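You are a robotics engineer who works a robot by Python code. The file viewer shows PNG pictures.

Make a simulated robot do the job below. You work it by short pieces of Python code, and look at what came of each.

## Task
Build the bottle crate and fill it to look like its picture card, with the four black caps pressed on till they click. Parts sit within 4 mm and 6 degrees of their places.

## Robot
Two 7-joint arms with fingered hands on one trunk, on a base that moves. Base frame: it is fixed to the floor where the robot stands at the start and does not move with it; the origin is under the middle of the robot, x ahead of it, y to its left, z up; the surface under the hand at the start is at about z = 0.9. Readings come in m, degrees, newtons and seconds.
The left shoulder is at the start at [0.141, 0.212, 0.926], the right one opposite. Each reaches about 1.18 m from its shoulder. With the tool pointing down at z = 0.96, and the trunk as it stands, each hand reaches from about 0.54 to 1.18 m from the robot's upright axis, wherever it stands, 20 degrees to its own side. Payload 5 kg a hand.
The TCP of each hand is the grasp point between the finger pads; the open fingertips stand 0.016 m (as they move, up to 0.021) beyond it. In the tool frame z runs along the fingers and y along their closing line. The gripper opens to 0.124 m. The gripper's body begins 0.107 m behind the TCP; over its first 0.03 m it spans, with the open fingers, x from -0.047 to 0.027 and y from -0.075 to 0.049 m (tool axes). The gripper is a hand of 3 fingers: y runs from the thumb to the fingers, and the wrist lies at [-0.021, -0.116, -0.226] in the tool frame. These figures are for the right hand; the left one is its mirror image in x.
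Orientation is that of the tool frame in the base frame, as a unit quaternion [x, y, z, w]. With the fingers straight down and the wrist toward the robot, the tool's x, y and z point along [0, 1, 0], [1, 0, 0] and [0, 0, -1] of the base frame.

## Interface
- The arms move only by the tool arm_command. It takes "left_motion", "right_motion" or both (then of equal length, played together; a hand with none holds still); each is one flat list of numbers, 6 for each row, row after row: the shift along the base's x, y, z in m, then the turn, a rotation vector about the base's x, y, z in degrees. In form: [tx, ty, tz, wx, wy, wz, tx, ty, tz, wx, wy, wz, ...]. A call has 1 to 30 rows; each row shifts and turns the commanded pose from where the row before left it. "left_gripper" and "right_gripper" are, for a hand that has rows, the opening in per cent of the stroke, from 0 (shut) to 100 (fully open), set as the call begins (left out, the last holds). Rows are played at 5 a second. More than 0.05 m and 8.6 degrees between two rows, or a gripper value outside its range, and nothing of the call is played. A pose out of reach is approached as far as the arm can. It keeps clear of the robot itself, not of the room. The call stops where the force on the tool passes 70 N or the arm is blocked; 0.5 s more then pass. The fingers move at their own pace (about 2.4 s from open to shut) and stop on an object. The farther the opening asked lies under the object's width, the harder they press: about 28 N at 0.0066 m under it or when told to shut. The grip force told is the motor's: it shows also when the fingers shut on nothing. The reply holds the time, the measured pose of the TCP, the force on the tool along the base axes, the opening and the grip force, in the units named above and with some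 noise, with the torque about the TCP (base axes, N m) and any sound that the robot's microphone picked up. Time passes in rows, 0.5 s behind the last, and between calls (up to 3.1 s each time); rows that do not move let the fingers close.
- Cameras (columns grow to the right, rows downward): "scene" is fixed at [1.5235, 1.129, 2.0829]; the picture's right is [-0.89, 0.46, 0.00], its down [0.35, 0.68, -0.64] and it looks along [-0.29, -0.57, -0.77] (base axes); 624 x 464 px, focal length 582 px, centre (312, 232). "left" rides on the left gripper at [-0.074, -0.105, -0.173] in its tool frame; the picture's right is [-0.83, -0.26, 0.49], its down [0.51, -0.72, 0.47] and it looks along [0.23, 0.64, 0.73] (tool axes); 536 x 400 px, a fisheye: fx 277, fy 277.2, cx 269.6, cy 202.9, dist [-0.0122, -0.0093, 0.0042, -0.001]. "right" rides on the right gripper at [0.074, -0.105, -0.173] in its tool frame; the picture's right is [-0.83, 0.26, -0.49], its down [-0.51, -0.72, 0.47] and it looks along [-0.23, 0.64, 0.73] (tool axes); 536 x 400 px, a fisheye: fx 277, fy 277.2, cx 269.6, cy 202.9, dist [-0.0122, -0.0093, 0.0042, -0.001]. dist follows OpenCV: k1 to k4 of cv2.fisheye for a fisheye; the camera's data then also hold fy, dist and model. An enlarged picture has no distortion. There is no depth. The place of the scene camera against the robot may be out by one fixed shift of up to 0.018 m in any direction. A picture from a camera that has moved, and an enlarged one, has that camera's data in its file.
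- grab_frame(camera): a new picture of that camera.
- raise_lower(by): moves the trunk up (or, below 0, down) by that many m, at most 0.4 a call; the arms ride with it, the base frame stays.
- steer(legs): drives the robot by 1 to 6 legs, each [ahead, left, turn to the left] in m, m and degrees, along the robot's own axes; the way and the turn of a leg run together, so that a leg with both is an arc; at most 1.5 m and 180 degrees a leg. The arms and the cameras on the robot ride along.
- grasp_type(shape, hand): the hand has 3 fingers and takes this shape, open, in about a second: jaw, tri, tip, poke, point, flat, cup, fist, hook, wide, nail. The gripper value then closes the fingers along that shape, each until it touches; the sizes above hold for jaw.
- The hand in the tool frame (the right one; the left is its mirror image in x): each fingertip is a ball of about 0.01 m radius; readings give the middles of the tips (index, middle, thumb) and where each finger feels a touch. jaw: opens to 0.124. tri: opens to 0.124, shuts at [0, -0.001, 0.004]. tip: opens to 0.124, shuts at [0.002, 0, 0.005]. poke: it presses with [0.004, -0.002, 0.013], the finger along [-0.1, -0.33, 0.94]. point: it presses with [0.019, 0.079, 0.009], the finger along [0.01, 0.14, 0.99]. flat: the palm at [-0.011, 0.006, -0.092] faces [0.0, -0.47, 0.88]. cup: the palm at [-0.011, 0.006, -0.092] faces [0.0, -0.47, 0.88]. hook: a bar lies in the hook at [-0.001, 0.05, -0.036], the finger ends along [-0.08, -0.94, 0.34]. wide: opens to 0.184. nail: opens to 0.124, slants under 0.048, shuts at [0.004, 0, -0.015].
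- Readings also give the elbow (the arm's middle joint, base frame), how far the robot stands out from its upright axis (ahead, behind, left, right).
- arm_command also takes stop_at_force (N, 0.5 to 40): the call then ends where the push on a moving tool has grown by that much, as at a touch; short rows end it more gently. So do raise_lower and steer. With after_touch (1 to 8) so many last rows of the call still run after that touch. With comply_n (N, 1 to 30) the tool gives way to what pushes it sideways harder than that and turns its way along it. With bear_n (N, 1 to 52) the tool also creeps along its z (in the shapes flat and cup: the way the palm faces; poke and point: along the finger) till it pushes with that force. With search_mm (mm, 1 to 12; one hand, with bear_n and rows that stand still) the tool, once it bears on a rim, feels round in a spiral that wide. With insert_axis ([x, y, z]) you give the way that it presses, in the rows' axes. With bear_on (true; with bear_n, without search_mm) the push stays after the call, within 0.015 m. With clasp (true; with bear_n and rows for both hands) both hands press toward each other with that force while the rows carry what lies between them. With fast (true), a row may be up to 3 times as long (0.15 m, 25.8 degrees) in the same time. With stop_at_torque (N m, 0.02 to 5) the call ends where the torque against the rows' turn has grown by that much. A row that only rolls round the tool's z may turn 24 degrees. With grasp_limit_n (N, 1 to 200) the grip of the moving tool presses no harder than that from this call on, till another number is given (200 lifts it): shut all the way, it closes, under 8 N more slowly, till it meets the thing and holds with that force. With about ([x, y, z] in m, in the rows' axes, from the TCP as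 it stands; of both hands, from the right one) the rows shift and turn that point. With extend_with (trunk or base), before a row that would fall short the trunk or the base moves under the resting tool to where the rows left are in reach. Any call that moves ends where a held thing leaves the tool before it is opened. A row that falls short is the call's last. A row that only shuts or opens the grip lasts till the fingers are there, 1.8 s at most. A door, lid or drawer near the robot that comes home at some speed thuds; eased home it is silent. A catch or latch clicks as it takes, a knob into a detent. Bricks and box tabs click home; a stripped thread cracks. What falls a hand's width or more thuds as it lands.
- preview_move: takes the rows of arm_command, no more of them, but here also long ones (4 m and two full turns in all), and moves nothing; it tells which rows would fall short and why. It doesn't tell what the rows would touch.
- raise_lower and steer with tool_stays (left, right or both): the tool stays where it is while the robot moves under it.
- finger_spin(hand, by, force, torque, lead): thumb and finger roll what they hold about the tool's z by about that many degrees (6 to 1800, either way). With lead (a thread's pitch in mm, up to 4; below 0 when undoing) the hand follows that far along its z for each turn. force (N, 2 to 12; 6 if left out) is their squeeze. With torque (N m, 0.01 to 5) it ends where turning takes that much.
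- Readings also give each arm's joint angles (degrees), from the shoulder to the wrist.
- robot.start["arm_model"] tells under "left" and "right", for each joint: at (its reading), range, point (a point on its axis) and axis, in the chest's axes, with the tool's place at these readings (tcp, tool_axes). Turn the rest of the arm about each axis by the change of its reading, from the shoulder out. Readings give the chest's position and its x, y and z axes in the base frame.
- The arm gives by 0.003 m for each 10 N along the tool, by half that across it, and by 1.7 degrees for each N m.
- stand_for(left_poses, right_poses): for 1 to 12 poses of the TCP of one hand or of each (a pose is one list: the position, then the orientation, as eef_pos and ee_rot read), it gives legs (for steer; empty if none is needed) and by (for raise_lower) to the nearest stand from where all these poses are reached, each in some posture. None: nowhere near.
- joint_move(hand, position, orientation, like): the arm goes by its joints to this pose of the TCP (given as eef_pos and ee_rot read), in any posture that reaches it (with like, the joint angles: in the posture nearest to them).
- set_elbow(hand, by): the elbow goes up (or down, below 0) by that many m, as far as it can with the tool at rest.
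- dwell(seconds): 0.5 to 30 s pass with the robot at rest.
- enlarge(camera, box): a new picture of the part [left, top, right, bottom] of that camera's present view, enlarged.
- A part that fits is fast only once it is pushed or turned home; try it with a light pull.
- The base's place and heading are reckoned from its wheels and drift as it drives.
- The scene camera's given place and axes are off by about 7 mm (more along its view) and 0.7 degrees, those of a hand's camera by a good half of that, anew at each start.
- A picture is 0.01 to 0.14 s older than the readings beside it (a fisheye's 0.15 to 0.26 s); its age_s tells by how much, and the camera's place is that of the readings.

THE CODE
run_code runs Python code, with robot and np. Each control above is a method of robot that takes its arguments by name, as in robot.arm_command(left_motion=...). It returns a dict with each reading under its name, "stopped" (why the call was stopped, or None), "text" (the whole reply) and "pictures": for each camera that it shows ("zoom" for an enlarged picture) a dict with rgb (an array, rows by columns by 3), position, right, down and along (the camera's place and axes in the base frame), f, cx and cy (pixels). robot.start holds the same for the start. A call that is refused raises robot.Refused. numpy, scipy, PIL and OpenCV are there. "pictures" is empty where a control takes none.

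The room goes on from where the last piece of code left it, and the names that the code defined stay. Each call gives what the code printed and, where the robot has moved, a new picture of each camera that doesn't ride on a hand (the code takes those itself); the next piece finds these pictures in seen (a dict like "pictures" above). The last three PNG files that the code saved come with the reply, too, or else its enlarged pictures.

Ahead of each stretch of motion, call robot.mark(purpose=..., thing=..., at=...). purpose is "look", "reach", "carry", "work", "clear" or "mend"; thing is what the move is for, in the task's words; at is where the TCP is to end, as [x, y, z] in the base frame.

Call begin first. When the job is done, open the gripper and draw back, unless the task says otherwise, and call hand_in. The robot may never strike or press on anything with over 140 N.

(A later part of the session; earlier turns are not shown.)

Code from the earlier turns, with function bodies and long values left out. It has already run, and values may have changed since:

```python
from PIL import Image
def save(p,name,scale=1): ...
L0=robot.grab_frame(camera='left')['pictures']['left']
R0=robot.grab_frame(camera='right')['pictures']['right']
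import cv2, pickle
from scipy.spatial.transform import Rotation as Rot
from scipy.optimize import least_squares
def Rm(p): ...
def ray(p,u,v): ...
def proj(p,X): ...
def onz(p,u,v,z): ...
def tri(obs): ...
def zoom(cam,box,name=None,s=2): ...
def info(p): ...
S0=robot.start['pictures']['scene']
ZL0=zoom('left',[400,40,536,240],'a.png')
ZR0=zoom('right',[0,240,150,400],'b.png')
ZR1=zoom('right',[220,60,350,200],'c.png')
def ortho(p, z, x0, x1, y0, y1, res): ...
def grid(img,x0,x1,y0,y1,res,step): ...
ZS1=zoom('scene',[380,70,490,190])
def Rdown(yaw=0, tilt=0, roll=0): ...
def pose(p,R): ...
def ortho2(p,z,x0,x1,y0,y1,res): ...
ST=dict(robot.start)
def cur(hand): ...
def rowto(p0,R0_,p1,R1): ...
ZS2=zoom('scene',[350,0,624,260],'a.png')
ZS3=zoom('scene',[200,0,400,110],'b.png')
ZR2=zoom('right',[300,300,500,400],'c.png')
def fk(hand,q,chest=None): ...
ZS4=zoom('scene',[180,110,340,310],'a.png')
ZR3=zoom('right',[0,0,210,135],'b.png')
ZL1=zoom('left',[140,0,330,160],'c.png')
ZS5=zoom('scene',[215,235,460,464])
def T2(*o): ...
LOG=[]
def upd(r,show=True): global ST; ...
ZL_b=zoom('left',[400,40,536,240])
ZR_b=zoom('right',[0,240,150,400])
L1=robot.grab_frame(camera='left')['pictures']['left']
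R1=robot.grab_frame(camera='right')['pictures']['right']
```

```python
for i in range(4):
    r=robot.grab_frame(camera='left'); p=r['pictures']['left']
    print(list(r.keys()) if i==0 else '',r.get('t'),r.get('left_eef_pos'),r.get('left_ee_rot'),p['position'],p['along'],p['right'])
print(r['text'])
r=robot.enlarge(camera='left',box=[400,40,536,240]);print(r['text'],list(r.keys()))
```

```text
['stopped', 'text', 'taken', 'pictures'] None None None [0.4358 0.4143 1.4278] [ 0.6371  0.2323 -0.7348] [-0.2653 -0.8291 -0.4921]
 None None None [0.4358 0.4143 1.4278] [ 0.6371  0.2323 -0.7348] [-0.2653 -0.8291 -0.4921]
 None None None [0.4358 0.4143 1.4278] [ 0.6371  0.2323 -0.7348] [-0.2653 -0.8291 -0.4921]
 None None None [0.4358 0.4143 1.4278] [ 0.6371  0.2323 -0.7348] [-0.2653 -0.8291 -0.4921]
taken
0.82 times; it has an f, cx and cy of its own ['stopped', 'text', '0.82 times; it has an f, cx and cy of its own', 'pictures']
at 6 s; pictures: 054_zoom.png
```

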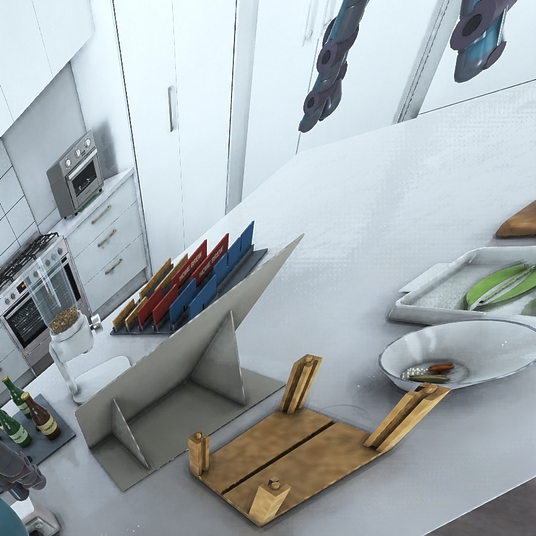

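```python
from scipy.spatial.transform import Slerp
CMD={}
def sync(h=None):
    for k in ([h] if h else ['left','right']): CMD[k]=cur(k)
def resample(start,wps,n,ease=True,smooth=0.35):
    P=[np.array(start[0],float)]+[np.array(w[0],float) for w in wps]
    Rs=[start[1]]+[w[1] for w in wps]
    d=[max(np.linalg.norm(P[i+1]-P[i]),(Rs[i+1]*Rs[i].inv()).magnitude()*0.33,1e-6) for i in range(len(P)-1)]
    s=np.r_[0,np.cumsum(d)]; L=s[-1]
    if n is None: return L
    t=np.arange(1,n+1)/n
    if ease and n>=4:
        v=np.ones(n); v[0]=0.55; v[-1]=0.4; v[-2]=0.8 if n>5 else 1.0
        t=np.cumsum(v)/v.sum()
    sl=Slerp(s,Rot.concatenate(Rs)); P=np.array(P)
    out=[]
    for ti in t:
        si=min(ti*L,L); w=min(smooth*L/n*2,si,L-si)
        ss=np.linspace(si-w,si+w,5)
        p=np.array([np.interp(ss,s,P[:,k]).mean() for k in range(3)])
        out.append((p,sl([si])[0]))
    return out
def rows_of(start,poses):
    rows=[];p0,R0_=start
    for p,R in poses:
        rows+= [float(x) for x in rowto(p0,R0_,p,R)]; p0,R0_=p,R
    return rows
def plan(left=None,right=None,step=0.04,n=None,ease=True):
    W={h:w for h,w in (('left',left),('right',right)) if w is not None}
    for h in W:
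        if isinstance(W[h],tuple): W[h]=[W[h]]
    if n is None:
        L=max(resample(CMD[h],W[h],None) for h in W)
        n=max(1,int(np.ceil(L/step-1e-6)))
        if ease and n>=3: n+=1
    return {h:resample(CMD[h],W[h],n,ease) for h in W},n
def brief(r,hs=('left','right')):
    s='t=%s stopped=%s'%(r.get('t'),r.get('stopped'))
    for h in hs:
        s+='\n %s p=%s F=%s T=%s w=%s g=%s q=%s elb=%s'%(h,r[h+'_eef_pos'],r[h+'_force'],r[h+'_torque'],r[h+'_width'],r[h+'_grip_force'],r[h+'_joint angles'],r[h+'_elbow'])
    known=('t:','left_eef','left_ee_rot','left_force:','left_torque:','left_width','left_grip_force','left_shape','left_fingertips','left_joint','left_elbow','right_eef','right_ee_rot','right_force:','right_torque:','right_width','right_grip_force','right_shape','right_fingertips','right_joint','right_elbow','trunk travel','robot x','stands out','chest')
    for l in r['text'].split('\n'):
        if not l.startswith(known): s+='\n  * '+l
    print(s)
def mv(left=None,right=None,step=0.04,n=None,ease=True,lg=None,rg=None,hold=0,preview=False,quiet=False,**kw):
    PS,n=plan(left,right,step,n,ease)
    for h in PS: PS[h]=PS[h]+[PS[h][-1]]*hold
    n+=hold
    if preview:
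        r=robot.preview_move(**{h+'_motion':rows_of(CMD[h],PS[h][:30]) for h in PS}); print('preview n=%d:'%n,r['text']); return r
    for i in range(0,n,30):
        a={h+'_motion':rows_of(CMD[h],PS[h][i:i+30]) for h in PS}
        if lg is not None: a['left_gripper']=lg
        if rg is not None: a['right_gripper']=rg
        r=upd(robot.arm_command(**a,**kw),False)
        for h in PS:
            tgt=PS[h][i:i+30][-1]
            err=np.linalg.norm(cur(h)[0]-tgt[0])
            if r['stopped'] or 'bear_n' in kw or 'comply_n' in kw or err>0.012: CMD[h]=cur(h)
            else: CMD[h]=tgt
        if r['stopped']: break
    if not quiet: brief(r,tuple(PS))
    return r
CMD['left']=(np.array([0.5411,0.4892,1.256]),Rdown(0)); CMD['right']=(np.array([0.8300,-0.0594,1.262]),Rdown(0))
sync()
tl=(np.array([0.705,0.232,1.12]),Rdown(7)); tr=(np.array([0.594,0.014,1.12]),Rdown(7))
wl=[(np.array([0.68,0.27,1.19]),Rdown(6)),tl]; wr=[(np.array([0.63,0.0,1.22]),Rdown(6)),tr]
mv(left=wl,right=wr,preview=True)
robot.mark(purpose='reach',thing='crate base',at=[0.705,0.232,1.005])
r=mv(left=wl,right=wr,lg=50,rg=50)
print(r['left_ee_rot'],r['right_ee_rot'],Rdown(7).as_quat())
L2=robot.grab_frame(camera='left')['pictures']['left']; save(L2,'a.png',2)
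R2=robot.grab_frame(camera='right')['pictures']['right']; save(R2,'b.png',2)
```

```text
preview n=10: every row is in reach
left fingertips at the last pose, as now bent (base frame): [[0.776, 0.232, 1.119], [0.773, 0.257, 1.118], [0.633, 0.223, 1.12]]
right fingertips at the last pose, as now bent (base frame): [[0.662, 0.032, 1.118], [0.666, 0.008, 1.117], [0.522, 0.006, 1.119]]
t=8.9 stopped=None
 left p=[0.7033, 0.2327, 1.1237] F=[0.2, -0.4, -0.2] T=[0.03, 0.01, 0.02] w=0.0621 g=0.1 q=[81.2, 48.3, -41.6, 118.9, 47.3, -101.0, 54.1] elb=[0.3589, 0.552, 1.1355]
 right p=[0.5925, 0.0148, 1.1213] F=[-0.4, -0.7, -0.5] T=[-0.01, 0.06, 0.03] w=0.0619 g=0.0 q=[103.1, 33.6, -71.3, 128.7, 53.8, -100.2, 78.1] elb=[0.477, -0.4466, 1.2271]
  * left joints allow a turn about the tool's z of: [220.0, -110.0]
  * right joints allow a turn about the tool's z of: [80.0, -220.0]
[0.662, 0.749, 0.003, 0.0] [0.661, 0.75, 0.004, 0.002] [0.6626 0.749  0.     0.    ]
at 9 s; pictures: scene, a.png, b.png
```

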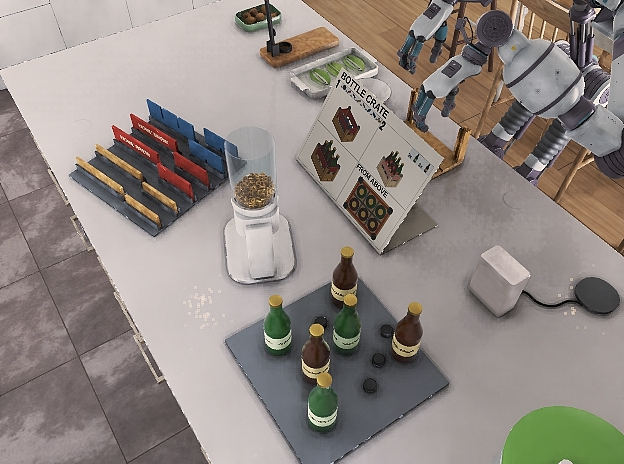

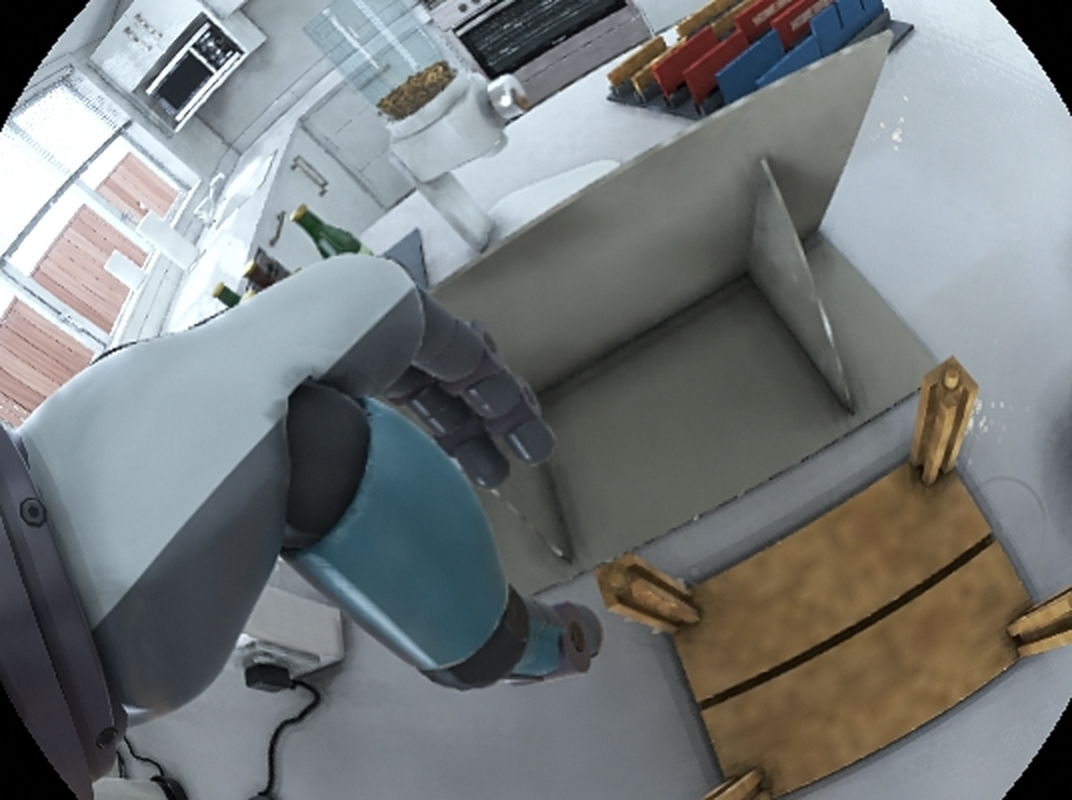

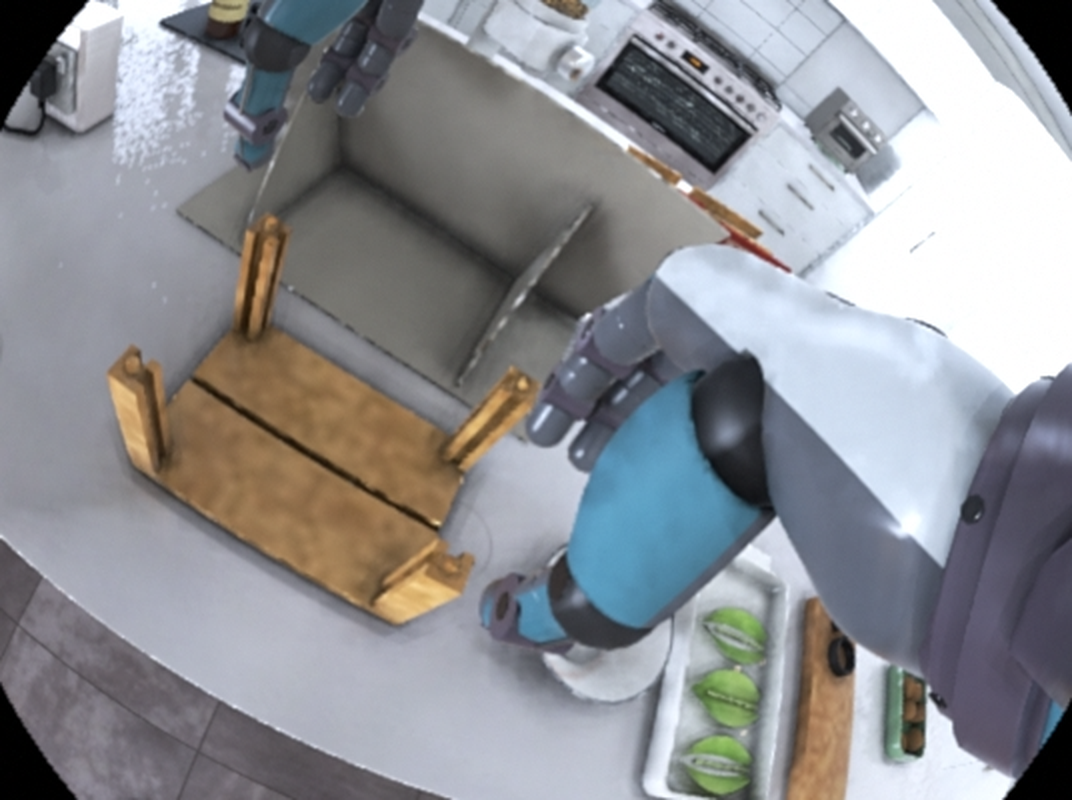

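```python
def grab(cam): return robot.grab_frame(camera=cam)['pictures'][cam]
def look(cam,X,half=45,name=None,s=2,base=None):
    b=base if base is not None else grab(cam)
    u,v=proj(b,X)[0]; H,W=b['rgb'].shape[:2]
    u=min(max(u,half),W-half); v=min(max(v,half),H-half)
    p=zoom(cam,[round(u-half),round(v-half),round(u+half),round(v+half)],name,s); p['cam']=cam
    return p
def mosaic(ps,name,s=1.0,cols=2):
    ims=[np.array(Image.fromarray(p['rgb'] if isinstance(p,dict) else p).resize((int((p['rgb'] if isinstance(p,dict) else p).shape[1]*s),int((p['rgb'] if isinstance(p,dict) else p).shape[0]*s)),Image.LANCZOS)) for p in ps]
    h=max(i.shape[0] for i in ims); w=max(i.shape[1] for i in ims); rows=(len(ims)+cols-1)//cols
    M=np.zeros((h*rows,w*cols,3),np.uint8)
    for k,i in enumerate(ims): M[(k//cols)*h:(k//cols)*h+i.shape[0],(k%cols)*w:(k%cols)*w+i.shape[1]]=i
    Image.fromarray(M).save(name)
PG={'NL':[0.569,0.210,1.028],'NR':[0.596,0.012,1.028],'FL':[0.711,0.235,1.028],'FR':[0.7325,0.031,1.028]}
L2=grab('left');R2=grab('right')
V2={}
for k in PG:
    V2['R'+k]=look('right',PG[k],40,base=R2)
for k in ['FL','FR']:
    V2['L'+k]=look('left',PG[k],40,base=L2)
V2['Rall']=zoom('right',[40,90,290,330]); V2['Lall']=zoom('left',[280,160,536,400])
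save(V2['Rall'],'a.png',2); save(V2['Lall'],'b.png',2)
mosaic([V2[k] for k in ['RNL','RNR','RFL','RFR','LFL','LFR']],'c.png',1,3)
for k in V2: print(k,V2[k]['f'],V2[k]['cx'],V2[k]['cy'],V2[k]['position'],V2[k]['along'])
```

```text
RNL 952.2 1148.8 326.1 [0.4777 0.0748 1.293 ] [ 0.6714 -0.1478 -0.7262]
RNR 1599.6 502.1 -251.3 [0.4777 0.0748 1.293 ] [ 0.6714 -0.1478 -0.7262]
RFL 1200.1 948.3 742.1 [0.4777 0.0748 1.293 ] [ 0.6714 -0.1478 -0.7262]
RFR 1823.7 292.3 328.5 [0.4777 0.0748 1.293 ] [ 0.6714 -0.1478 -0.7262]
LFL 1615.8 26.9 -229.9 [0.6084 0.1453 1.2961] [ 0.6097  0.3117 -0.7288]
LFR 926.9 -611.2 344.8 [0.6084 0.1453 1.2961] [ 0.6097  0.3117 -0.7288]
Rall 400.3 503.8 248.8 [0.4777 0.0748 1.293 ] [ 0.6714 -0.1478 -0.7262]
Lall 224.5 54.4 54.4 [0.6084 0.1453 1.2961] [ 0.6097  0.3117 -0.7288]
at 9 s; pictures: a.png, b.png, c.png
```

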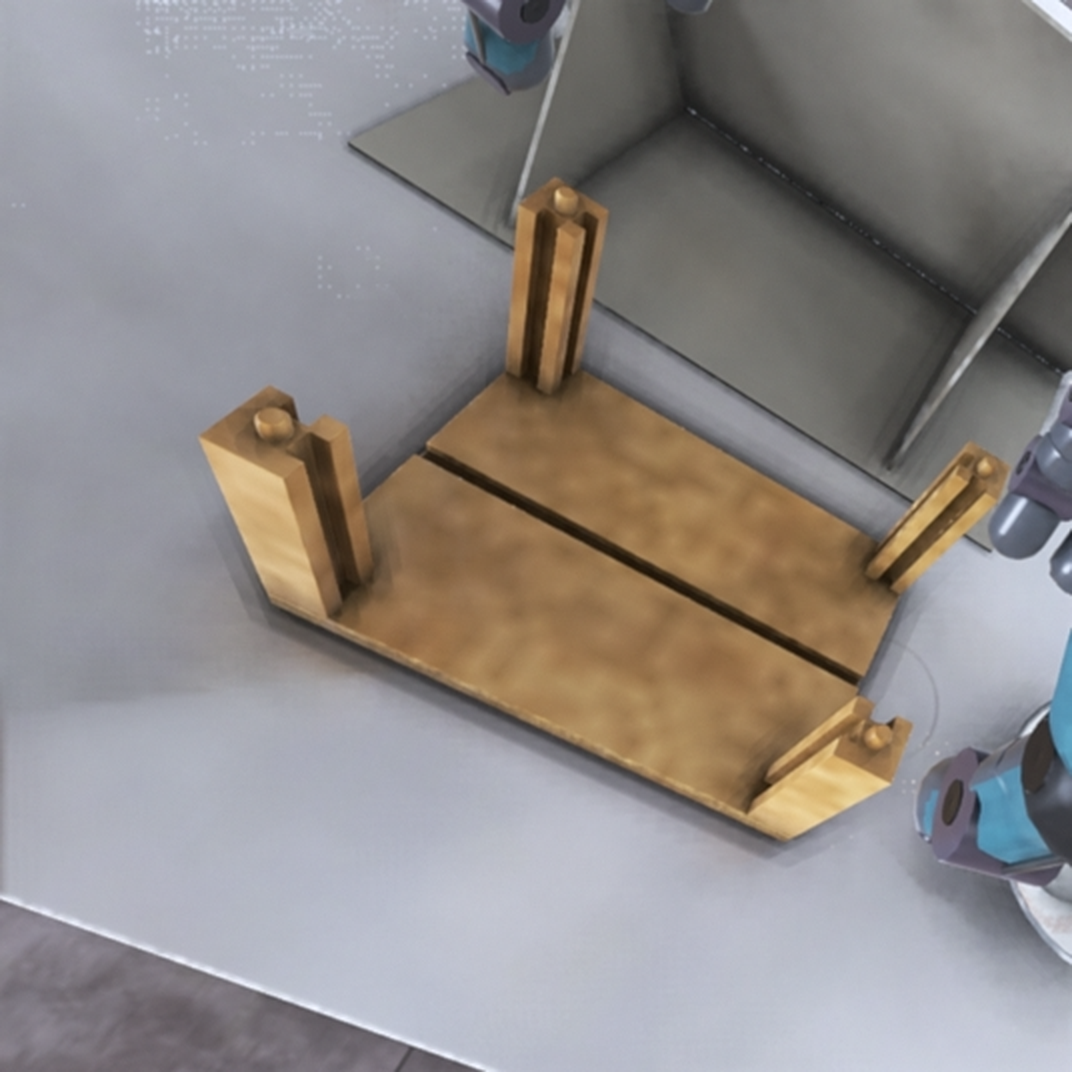

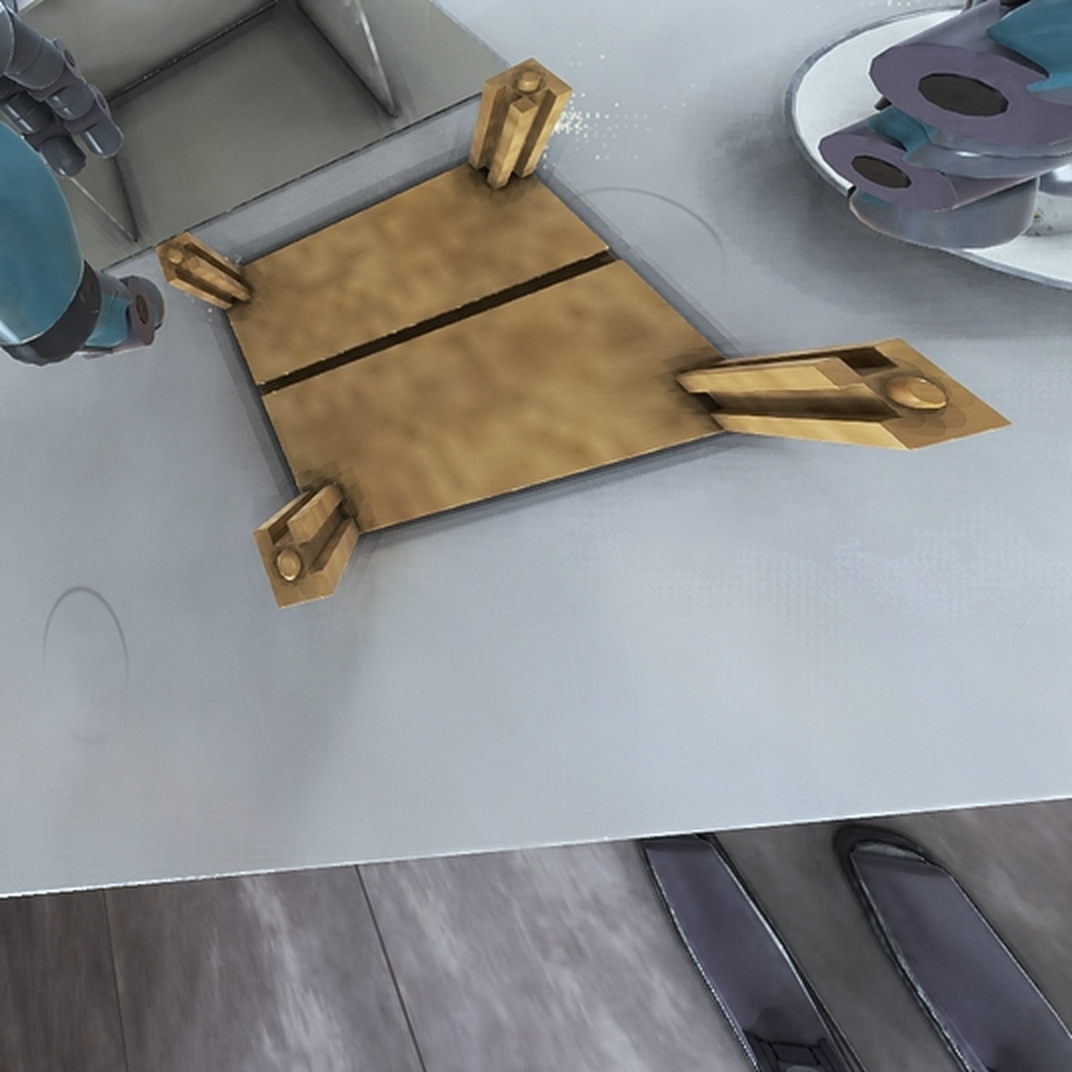

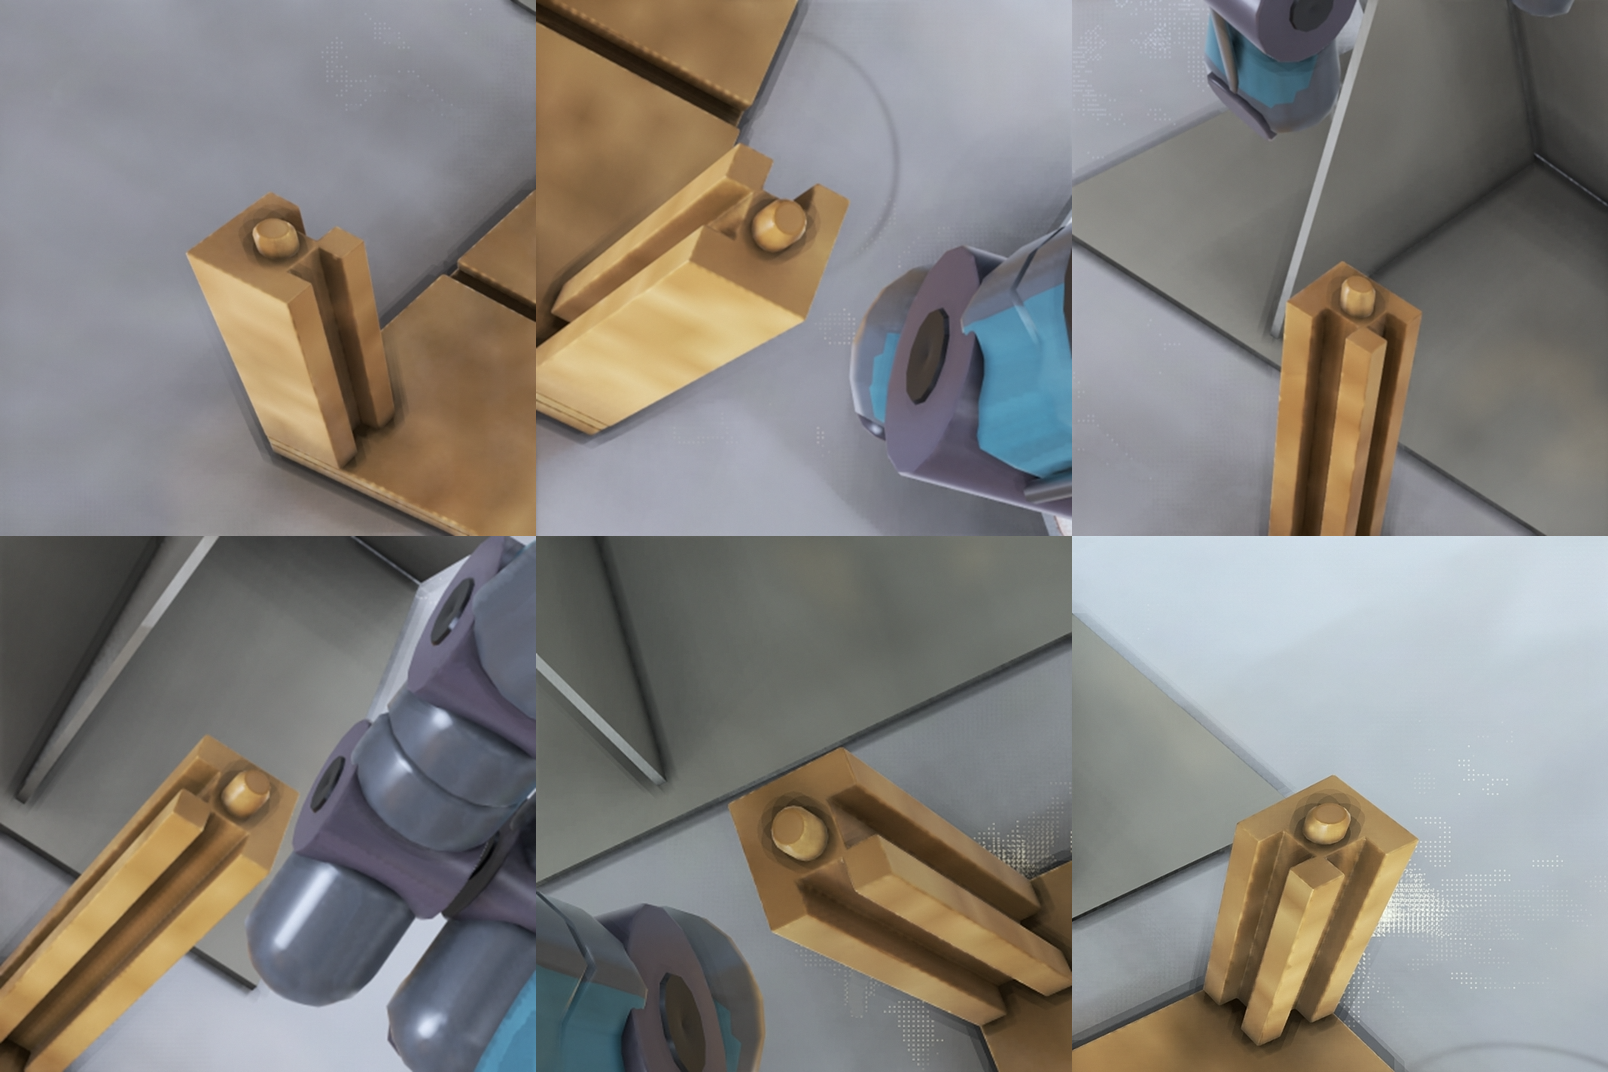

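```python
CAL={'left':np.zeros(6),'right':np.zeros(6),'scene':np.zeros(6)}
def corr(p,c):
    q=dict(p); R=Rm(p); U,_,Vt=np.linalg.svd(R); R=U@Vt
    q['position']=p['position']+R.T@c[:3]
    R2=Rot.from_rotvec(c[3:]).as_matrix().T@R
    q['right'],q['down'],q['along']=R2
    return q
for p in [ZL0,ZL1,ZL_b,L0,L1,L2,V2['Lall']]: p['cam']='left'
for p in [ZR0,ZR1,ZR2,ZR3,ZR_b,R0,R1,R2,V2['Rall']]: p['cam']='right'
for p in [S0,ZS1,ZS2,ZS3,ZS4,ZS5]: p['cam']='scene'
def pc(post,kind,g):
    hx,hy,s,H=g[:4]; sx=1 if post[0]=='F' else -1; sy=1 if post[1]=='L' else -1
    return {'o':[sx*hx,sy*hy,H],'x':[sx*(hx-s),sy*hy,H],'y':[sx*hx,sy*(hy-s),H],'i':[sx*(hx-s),sy*(hy-s),H],'b':[sx*hx,sy*hy,0]}[kind]
O=[]
def add(p,post,d,s=1):
    for k,uv in d.items(): O.append((p,post,k,np.array(uv)/s-(0.5-0.5/s)*0))
add(V2['RNL'],'NL',dict(o=(187,254),x=(272,193),y=(290,304),i=(364,240)))
add(V2['RNR'],'NR',dict(o=(269,320),x=(313,200),y=(154,259),i=(204,144),b=(61,435)))
add(V2['RFL'],'FL',dict(o=(271,261),x=(215,302),y=(350,314),i=(294,357)))
add(V2['RFR'],'FR',dict(o=(299,255),y=(206,199),x=(267,335),i=(173,276)))
add(V2['LFL'],'FL',dict(o=(193,267),y=(308,213),x=(237,397),i=(355,337)))
add(V2['LFR'],'FR',dict(o=(263,239),y=(165,289),x=(346,303),i=(246,357)))
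add(V2['Lall'],'NL',dict(o=(280,607),x=(254,533),y=(331,595)),2)
add(V2['Lall'],'NR',dict(o=(1011,423),x=(900,338),y=(911,450)),2)
add(ZL0,'NL',dict(o=(582,933),y=(622,909),b=(540,1019)),2);add(ZL0,'FL',dict(o=(372,811),b=(376,902)),2);add(ZL0,'NR',dict(o=(1033,651)),2);add(ZL0,'FR',dict(o=(689,615)),2)
add(ZR0,'FL',dict(o=(108,26),x=(10,91)),2);add(ZR0,'FR',dict(o=(804,198)),2);add(ZR0,'NR',dict(o=(505,794),y=(405,800),x=(568,668)),2)
def Tpose(x,y,z,yaw):
    return np.array([x,y,z]),Rot.from_euler('z',yaw,degrees=True)
def res(v,show=False):
    t,R=Tpose(*v[:4]); g=v[4:8]; C={'left':v[8:14],'right':v[14:20]}; out=[]
    for p,post,k,uv in O:
        q=corr(p,C[p['cam']]); X=t+R.apply(pc(post,k,g)); e=proj(q,X)[0]-uv
        out+=list(e/1.5)
        if show: print(p['cam'],round(p['f']),post,k,e.round(1))
    for c in C.values(): out+=list(c[:3]/0.003)+list(c[3:]/np.radians(0.3))
    return np.array(out)
s=least_squares(res,np.r_[0.65,0.12,0.9,7,0.08,0.11,0.026,0.125,np.zeros(12)],loss='soft_l1',x_scale='jac')
res(s.x,True);print(s.x[:8]);print(s.x[8:11]*1e3,np.degrees(s.x[11:14]),s.x[14:17]*1e3,np.degrees(s.x[17:20]))
```

```text
right 952 NL o [ 0.3 -0.9]
right 952 NL x [-1.1 -0.5]
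right 952 NL y [-2.  -0.5]
right 952 NL i [-0.3  1.2]
right 1600 NR o [ 0.1 -1.3]
right 1600 NR x [ 0.8 -0.1]
right 1600 NR y [-1.   1.5]
right 1600 NR i [ 0.6 -1.5]
right 1600 NR b [-0.2 -1.3]
right 1200 FL o [-0.4  2.1]
right 1200 FL x [0.4 1.1]
right 1200 FL y [-0.3 -0.8]
right 1200 FL i [ 5.1 -2.1]
right 1824 FR o [-0.6  1.9]
right 1824 FR y [ 0.3 -0.4]
right 1824 FR x [1.7 0.7]
right 1824 FR i [-0.6  0.2]
left 1616 FL o [-0.1  1.6]
left 1616 FL y [-1.5 -1.5]
left 1616 FL x [-0.2 -1.6]
left 1616 FL i [2.6 0.8]
left 927 FR o [-1.   0.9]
left 927 FR y [ 1.5 -1.1]
left 927 FR x [0.8 1.3]
left 927 FR i [-3.3 -3.1]
left 224 NL o [-0.   0.9]
left 224 NL x [-0.   0.3]
left 224 NL y [1.3 0.1]
left 224 NR o [ 0.2 -0.1]
left 224 NR x [-0.1  0. ]
left 224 NR y [-0.6 -0.7]
left 228 NL o [1.9 1. ]
left 228 NL y [1.8 0.6]
left 228 NL b [-0.4  0.7]
left 228 FL o [-0.4  2.3]
left 228 FL b [0.8 1.1]
left 228 NR o [0.9 1.3]
left 228 FR o [-18.9  -1.4]
right 268 FL o [0.3 2.8]
right 268 FL x [0.7 3. ]
right 268 FR o [-0.2  1.6]
right 268 NR o [-0.1 -0.2]
right 268 NR y [-0.4  0.5]
right 268 NR x [ 0.3 -0.5]
[0.6542 0.1251 0.8961 6.6876 0.0817 0.1158 0.0235 0.1236]
[ 1.1114 -4.8384 11.3866] [-0.1194 -0.1652  0.0953] [ 2.3332  1.9838 -1.7874] [-0.1741  0.3919 -0.188 ]
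at 9 s; pictures: none, as the robot has not moved
```

```python
v=s.x.copy(); CAL['left']=v[8:14].copy(); CAL['right']=v[14:20].copy()
def C(p): return corr(p,CAL[p['cam']])
def rect(p,O_,ex,ey,w,h,res):
    # plane picture: columns along ex, rows along ey, centred on O_
    xs=np.arange(-w/2,w/2,res); ys=np.arange(-h/2,h/2,res)
    X,Y=np.meshgrid(xs,ys)
    P=np.array(O_)+X.reshape(-1,1)*np.array(ex)+Y.reshape(-1,1)*np.array(ey)
    uv=proj(p,P).astype(np.float32)
    return cv2.remap(p['rgb'],uv[:,0].reshape(X.shape),uv[:,1].reshape(X.shape),cv2.INTER_CUBIC)
def ticks(im,res,step=0.005):
    im=im.copy(); h,w=im.shape[:2]
    for k in range(-40,41):
        c=int(round(w/2+k*step/res)); r=int(round(h/2+k*step/res))
        for kk in range(-40,41):
            rr=int(round(h/2+kk*step/res))
            if 0<=c<w and 0<=rr<h: cv2.circle(im,(c,rr),2 if (k==0 or kk==0) else 1,(0,255,255) if (k==0 or kk==0) else (255,0,0),-1)
    return im
t,R=Tpose(*v[:4]); g=v[4:8]; ims=[]
for k in ['RNL','RNR','RFL','RFR','LFL','LFR']:
    c=t+R.apply((np.array(pc(k[1:],'o',g))+pc(k[1:],'i',g))/2)
    ims.append(ticks(rect(C(V2[k]),c,R.apply([0,-1,0]),R.apply([-1,0,0]),0.04,0.04,0.00008),0.00008))
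mosaic(ims,'a.png',1,3)
```

```text
at 9 s; pictures: a.png
```

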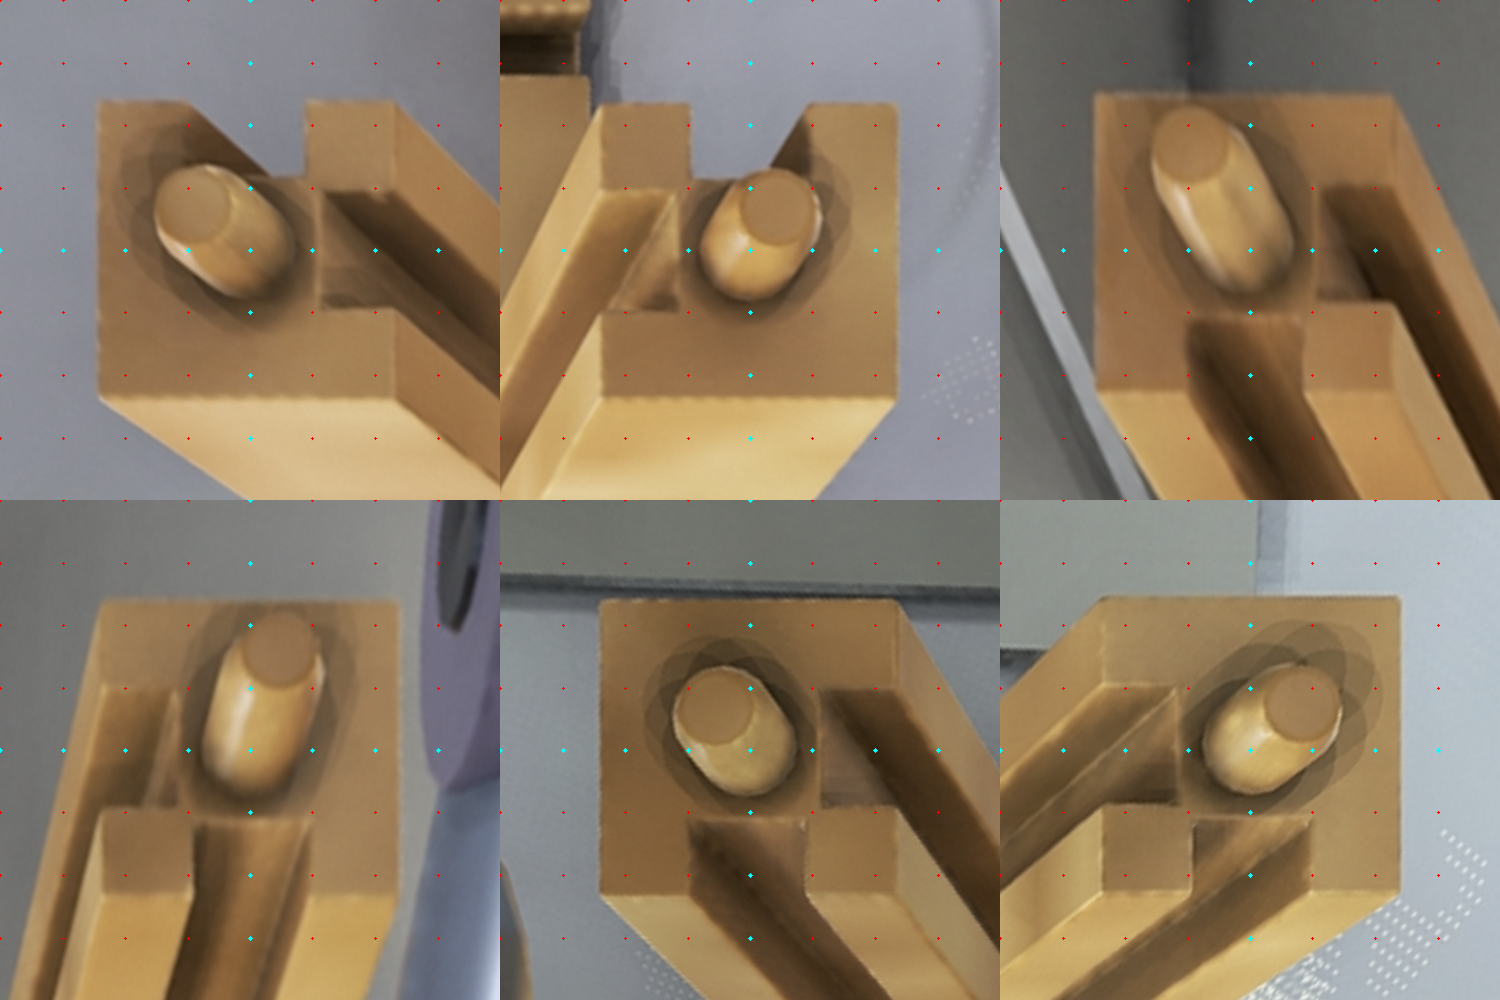

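```python
from scipy.ndimage import map_coordinates, gaussian_filter1d
def visible(cam,P,boxes,shrink=0.0003):
    # cam, P in the boxes' frame
    vis=np.ones(len(P),bool); D=P-cam
    D=np.where(np.abs(D)<1e-9,1e-9,D)
    for lo,hi in boxes:
        lo=np.array(lo)+shrink; hi=np.array(hi)-shrink
        t1=(lo-cam)/D; t2=(hi-cam)/D
        tn=np.minimum(t1,t2).max(1); tf=np.maximum(t1,t2).min(1)
        vis&=~((tn<tf)&(tn<1)&(tf>0))
    return vis
def box(a,b): 
    a=np.array(a,float);b=np.array(b,float); return (np.minimum(a,b),np.maximum(a,b))
# crate: g = hx,hy,s,H,tp,gw(top),gw(low),gd, floor groove width
def crate_model(g):
    hx,hy,s,H,tp,gt,gl,gd,fw=g; E=[];B=[]
    for sx in(1,-1):
        for sy in(1,-1):
            f=lambda a,b,z:[sx*(hx-a),sy*(hy-b),z]
            a0=(s-gt)/2;a1=(s+gt)/2;b0=(s-gl)/2;b1=(s+gl)/2
            E+=[(f(0,0,H),f(s,0,H)),(f(0,0,H),f(0,s,H)),(f(s,0,H),f(s,a0,H)),(f(0,s,H),f(a0,s,H)),(f(s,a1,H),f(s,s,H)),(f(a1,s,H),f(s,s,H))]
            E+=[(f(0,0,tp),f(0,0,H)),(f(s,0,tp),f(s,0,H)),(f(0,s,tp),f(0,s,H)),(f(s,s,tp),f(s,s,H))]
            E+=[(f(s,b0,tp+.004),f(s,b0,H-.012)),(f(s,b1,tp+.004),f(s,b1,H-.012)),(f(b0,s,tp+.004),f(b0,s,H-.012)),(f(b1,s,tp+.004),f(b1,s,H-.012))]
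            B+=[box(f(0,0,0),f(s,s,H)),box(f(s/2-.004,s/2-.004,H),f(s/2+.004,s/2+.004,H+.008))]
        E+=[([sx*hx,-hy+s,tp],[sx*hx,hy-s,tp]),([sx*fw/2,-hy,tp],[sx*fw/2,hy,tp])]
        for sy in(1,-1): E+=[([sx*fw/2,sy*hy,tp],[sx*(hx-s),sy*hy,tp])]
    B+=[box([-hx,-hy,0],[hx,hy,tp])]
    return np.array(E,float),B
def samples(E,ds=0.003):
    ids=[];ts=[]
    for i,(a,b) in enumerate(E):
        L=np.linalg.norm(b-a); n=int(min(max(2,L/ds),24))
        for t_ in (np.arange(n)+0.5)/n*0.9+0.05: ids.append(i);ts.append(t_)
    return np.array(ids),np.array(ts)
def edge_search(p,P,Tn,k,thr=2.5,tl=3):
    uv=proj(p,P); uv2=proj(p,P+Tn*1e-4); t_=uv2-uv; ln=np.linalg.norm(t_,axis=1,keepdims=True); t_=t_/np.maximum(ln,1e-9); n=np.c_[-t_[:,1],t_[:,0]]
    H,W=p['rgb'].shape[:2]
    front=((P-p['position'])@p['along'])>0.02
    ok=front&(uv[:,0]>k+5)&(uv[:,0]<W-k-5)&(uv[:,1]>k+5)&(uv[:,1]<H-k-5)
    off=np.arange(-k-3,k+3.01,0.5); al=np.arange(-tl,tl+0.1,1.0)
    found=np.zeros((len(P),2)); st=np.zeros(len(P))
    idx=np.where(ok)[0]
    if len(idx)==0: return ok,found,n,st
    G=uv[idx,None,None,:]+off[None,:,None,None]*n[idx,None,None,:]+al[None,None,:,None]*t_[idx,None,None,:]-0.5
    img=p['rgb'].astype(np.float32)
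    pr=np.stack([map_coordinates(img[...,c],[G[...,1],G[...,0]],order=1,mode='nearest').mean(2) for c in range(3)],-1)
    d=gaussian_filter1d(pr,1.6,axis=1,order=1)*2
    m=np.sqrt((d**2).sum(-1)/3)
    w=np.exp(-0.5*(off/(k*0.9))**2); w[np.abs(off)>k]=0
    pk=(m>=np.roll(m,1,1))&(m>=np.roll(m,-1,1))
    j=np.argmax(m*w*pk,1); j=np.clip(j,1,len(off)-2); r_=np.arange(len(idx))
    y0,y1,y2=m[r_,j-1],m[r_,j],m[r_,j+1]
    dd=np.clip(0.5*(y0-y2)/np.minimum(y0-2*y1+y2,-1e-6),-1,1)
    o=off[j]+dd*0.5
    found[idx]=uv[idx]+o[:,None]*n[idx]; st[idx]=y1
    ok[idx]&=(y1>thr)&(np.abs(off[j])<=k)
    return ok,found,n,st
def efit(setup,v0,prior=None,ks=(0.003,0.0015,0.0008,0.0006),thr=2.5,verbose=True,ds=0.003,xs=None):
    # setup(v) -> list of (camera dict, (t,R), E, B, extra occluders [(t,R,B)], weight)
    v=np.array(v0,float)
    for km in ks:
        M=[]
        for it in setup(v):
            p,(t,R),E,B,occ,wt=it
            ids,ts=samples(E,ds); Pl=E[ids,0]+(E[ids,1]-E[ids,0])*ts[:,None]; Tl=E[ids,1]-E[ids,0]; Tl/=np.linalg.norm(Tl,axis=1,keepdims=True)
            P=t+R.apply(Pl); vis=visible(R.inv().apply(p['position']-t),Pl,B)
            for t2,R2,B2 in occ: vis&=visible(R2.inv().apply(p['position']-t2),R2.inv().apply(P-t2),B2,shrink=-0.0005)
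            uv=proj(p,P); H,W=p['rgb'].shape[:2]; ins=(uv[:,0]>0)&(uv[:,0]<W)&(uv[:,1]>0)&(uv[:,1]<H)&vis
            if ins.sum()==0: M.append(None); continue
            Pc=P[ins].mean(0); dist=np.linalg.norm(Pc-p['position']); e1=np.cross(Pc-p['position'],p['down']); e1/=np.linalg.norm(e1)
            ppm=np.linalg.norm(proj(p,Pc+e1*1e-3)-proj(p,Pc))*1e3
            k=max(2.0,km*ppm)
            ok,found,n,st=edge_search(p,P,R.apply(Tl),k,thr); ok&=vis
            M.append((ids[ok],ts[ok],found[ok],n[ok],np.minimum(1,np.sqrt(st[ok]/10))*wt/np.hypot(0.35,0.0001*ppm),ppm))
        def f(v,split=False):
            out=[]
            for it,m in zip(setup(v),M):
                if m is None or len(m[0])==0: out.append(np.zeros(0)); continue
                p,(t,R),E=it[:3]; ids,ts,found,n,w,ppm=m
                P=t+R.apply(E[ids,0]+(E[ids,1]-E[ids,0])*ts[:,None])
                e=((proj(p,P)-found)*n).sum(1)
                out.append(e/ppm*1e3 if split else e*w)
            if split: return out
            e=np.concatenate(out); c=1.5*km/0.0006
            e=np.sign(e)*c*np.sqrt(np.log1p((e/c)**2))
            return np.r_[e,prior(v)] if prior else e
        s=least_squares(f,v,x_scale='jac' if xs is None else xs,max_nfev=25); v=s.x
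    o=f(v,True); efit.J=s.jac; efit.M=M
    try: efit.sd=np.sqrt(np.diag(np.linalg.inv(s.jac.T@s.jac)))
    except Exception: efit.sd=None
    if verbose: print('fit (n, median mm):',[(len(e),round(float(np.median(np.abs(e))),3)) for e in o if len(e)])
    return v
def overlay(items,s=2,col=None):
    p=items[0][0]; im=np.array(Image.fromarray(p['rgb']).resize((int(p['rgb'].shape[1]*s),int(p['rgb'].shape[0]*s)),Image.LANCZOS))
    cols=[(0,255,0),(0,255,255),(255,0,255),(255,255,0)]
    for k,it in enumerate(items):
        p,(t,R),E,B,occ,wt=it
        ids=np.repeat(np.arange(len(E)),40); ts=np.tile(np.linspace(0,1,40),len(E))
        Pl=E[ids,0]+(E[ids,1]-E[ids,0])*ts[:,None]; P=t+R.apply(Pl); vis=visible(R.inv().apply(p['position']-t),Pl,B)
        for t2,R2,B2 in occ: vis&=visible(R2.inv().apply(p['position']-t2),R2.inv().apply(P-t2),B2,shrink=-0.0005)
        vis&=((P-p['position'])@p['along'])>0.02
        for u,v_ in proj(p,P[vis])*s-0.5:
            if abs(u)<5000 and abs(v_)<5000: cv2.circle(im,(int(round(u)),int(round(v_))),1,cols[k%4],-1)
    return im
imgsA=[V2[k] for k in V2]
g0=np.array([0.0817,0.1158,0.0238,0.1236,0.010,0.0095,0.007,0.006,0.007])
gi=[0,1,2,3,4,6,8]
def setupA(v):
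    g=g0.copy(); g[gi]=v[4:11]; E,B=crate_model(g); Cc={'left':v[11:17],'right':v[17:23]}
    return [(corr(p,Cc[p['cam']]),Tpose(*v[:4]),E,B,[],1.0) for p in imgsA]
def priorA(v): return np.r_[v[11:14]/0.002,v[14:17]/np.radians(0.2),v[17:20]/0.002,v[20:23]/np.radians(0.2)]
vA=efit(setupA,np.r_[v[:4],g0[gi],v[8:20]],priorA,ks=(0.002,0.001,0.0006))
print(vA[:11]);print(vA[11:14]*1e3,np.degrees(vA[14:17]),vA[17:20]*1e3,np.degrees(vA[20:23]))
its=setupA(vA); mosaic([overlay([it],1) for it in its],'a.png',1,3)
```

```text
fit (n, median mm): [(173, 0.057), (160, 0.061), (163, 0.062), (177, 0.043), (191, 0.057), (200, 0.078), (799, 0.123), (918, 0.118)]
[  0.6432   0.1262 -15.7849   6.6983   0.0767   0.1088   0.0223  16.824   16.7177   0.0087   0.0064]
[3.2271 0.1542 3.0689] [-0.1659 -0.5447  0.2277] [-0.146  -2.3147 -3.8506] [-0.2504  0.4007 -0.2764]
at 9 s; pictures: a.png
```

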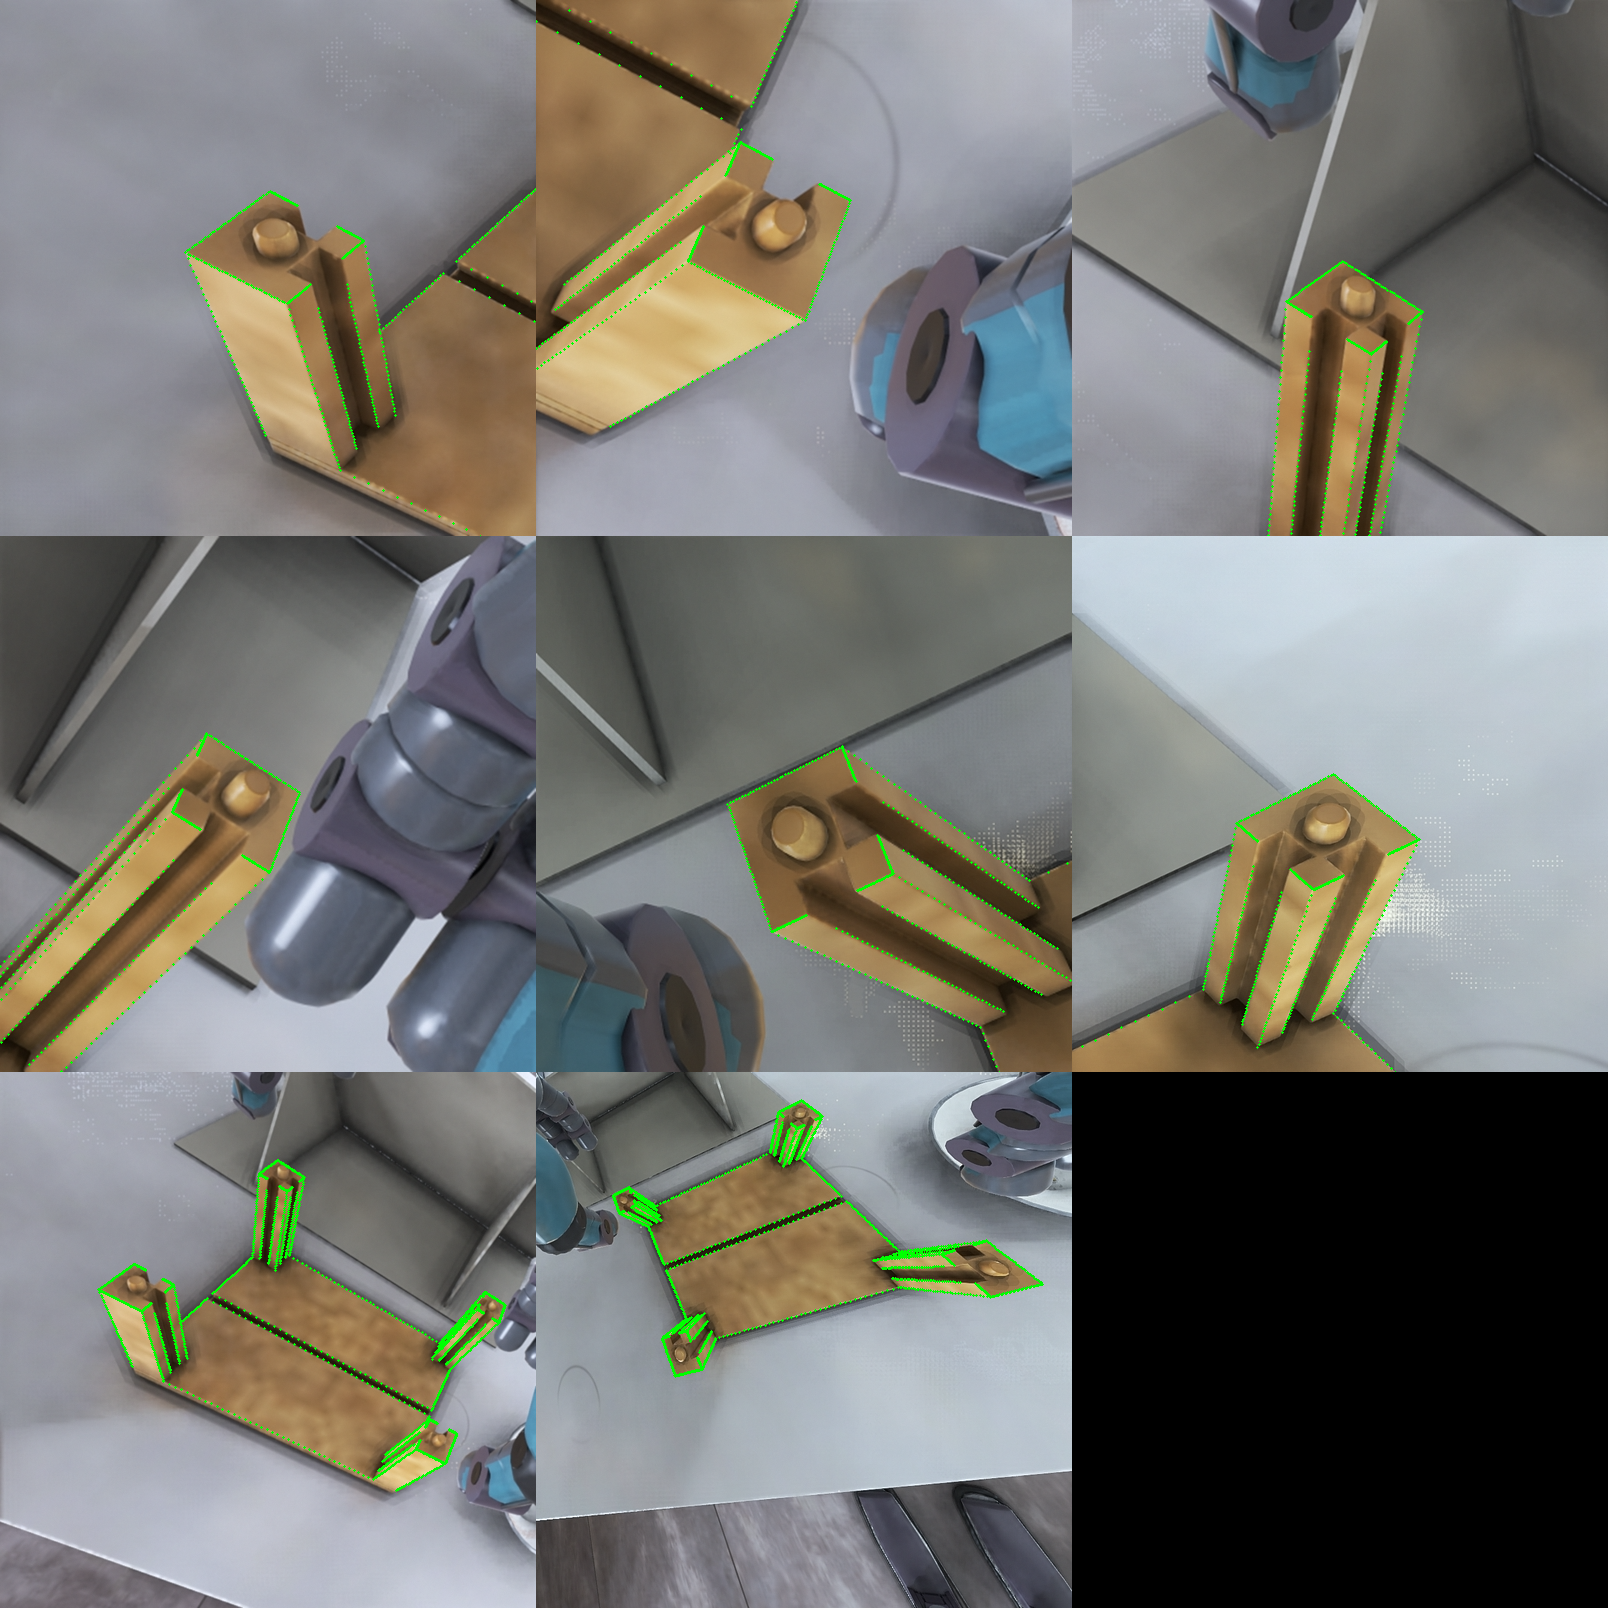

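```python
imgsA=[V2[k] for k in V2]+[ZL0,ZR0,ZL_b,ZR_b]
g0=np.array([0.0817,0.1158,0.0238,0.1236,0.010,0.0095,0.0093,0.006,0.0068])
gi=[0,1,2,3,6,8]
def setupA(v):
    g=g0.copy(); g[gi]=v[4:10]; E,B=crate_model(g); Cc={'left':v[10:16],'right':v[16:22]}
    return [(corr(p,Cc[p['cam']]),Tpose(*v[:4]),E,B,[],1.0) for p in imgsA]
def priorA(v): return np.r_[v[10:13]/0.002,v[13:16]/np.radians(0.2),v[16:19]/0.002,v[19:22]/np.radians(0.2)]
vA=efit(setupA,np.r_[v[:4],g0[gi],v[8:20]],priorA,ks=(0.004,0.003,0.002,0.001))
print(vA[:10]);print(vA[10:13]*1e3,np.degrees(vA[13:16]),vA[16:19]*1e3,np.degrees(vA[19:22]))
its=setupA(vA); mosaic([overlay([it],1.5) for it in its[-4:]],'a.png',1,2)
```

```text
fit (n, median mm): [(175, 0.105), (159, 0.13), (163, 0.071), (177, 0.098), (190, 0.072), (200, 0.096), (802, 0.176), (917, 0.124), (717, 0.173), (580, 0.352), (721, 0.346), (681, 0.295)]
[0.6547 0.1144 0.8909 6.6119 0.0817 0.1159 0.0238 0.1237 0.0092 0.0068]
[14.6146 -7.8589 11.3102] [-0.1418 -0.4724  0.2873] [9.1061 7.7438 4.7537] [-0.5708  0.2629 -0.3526]
at 9 s; pictures: a.png
```

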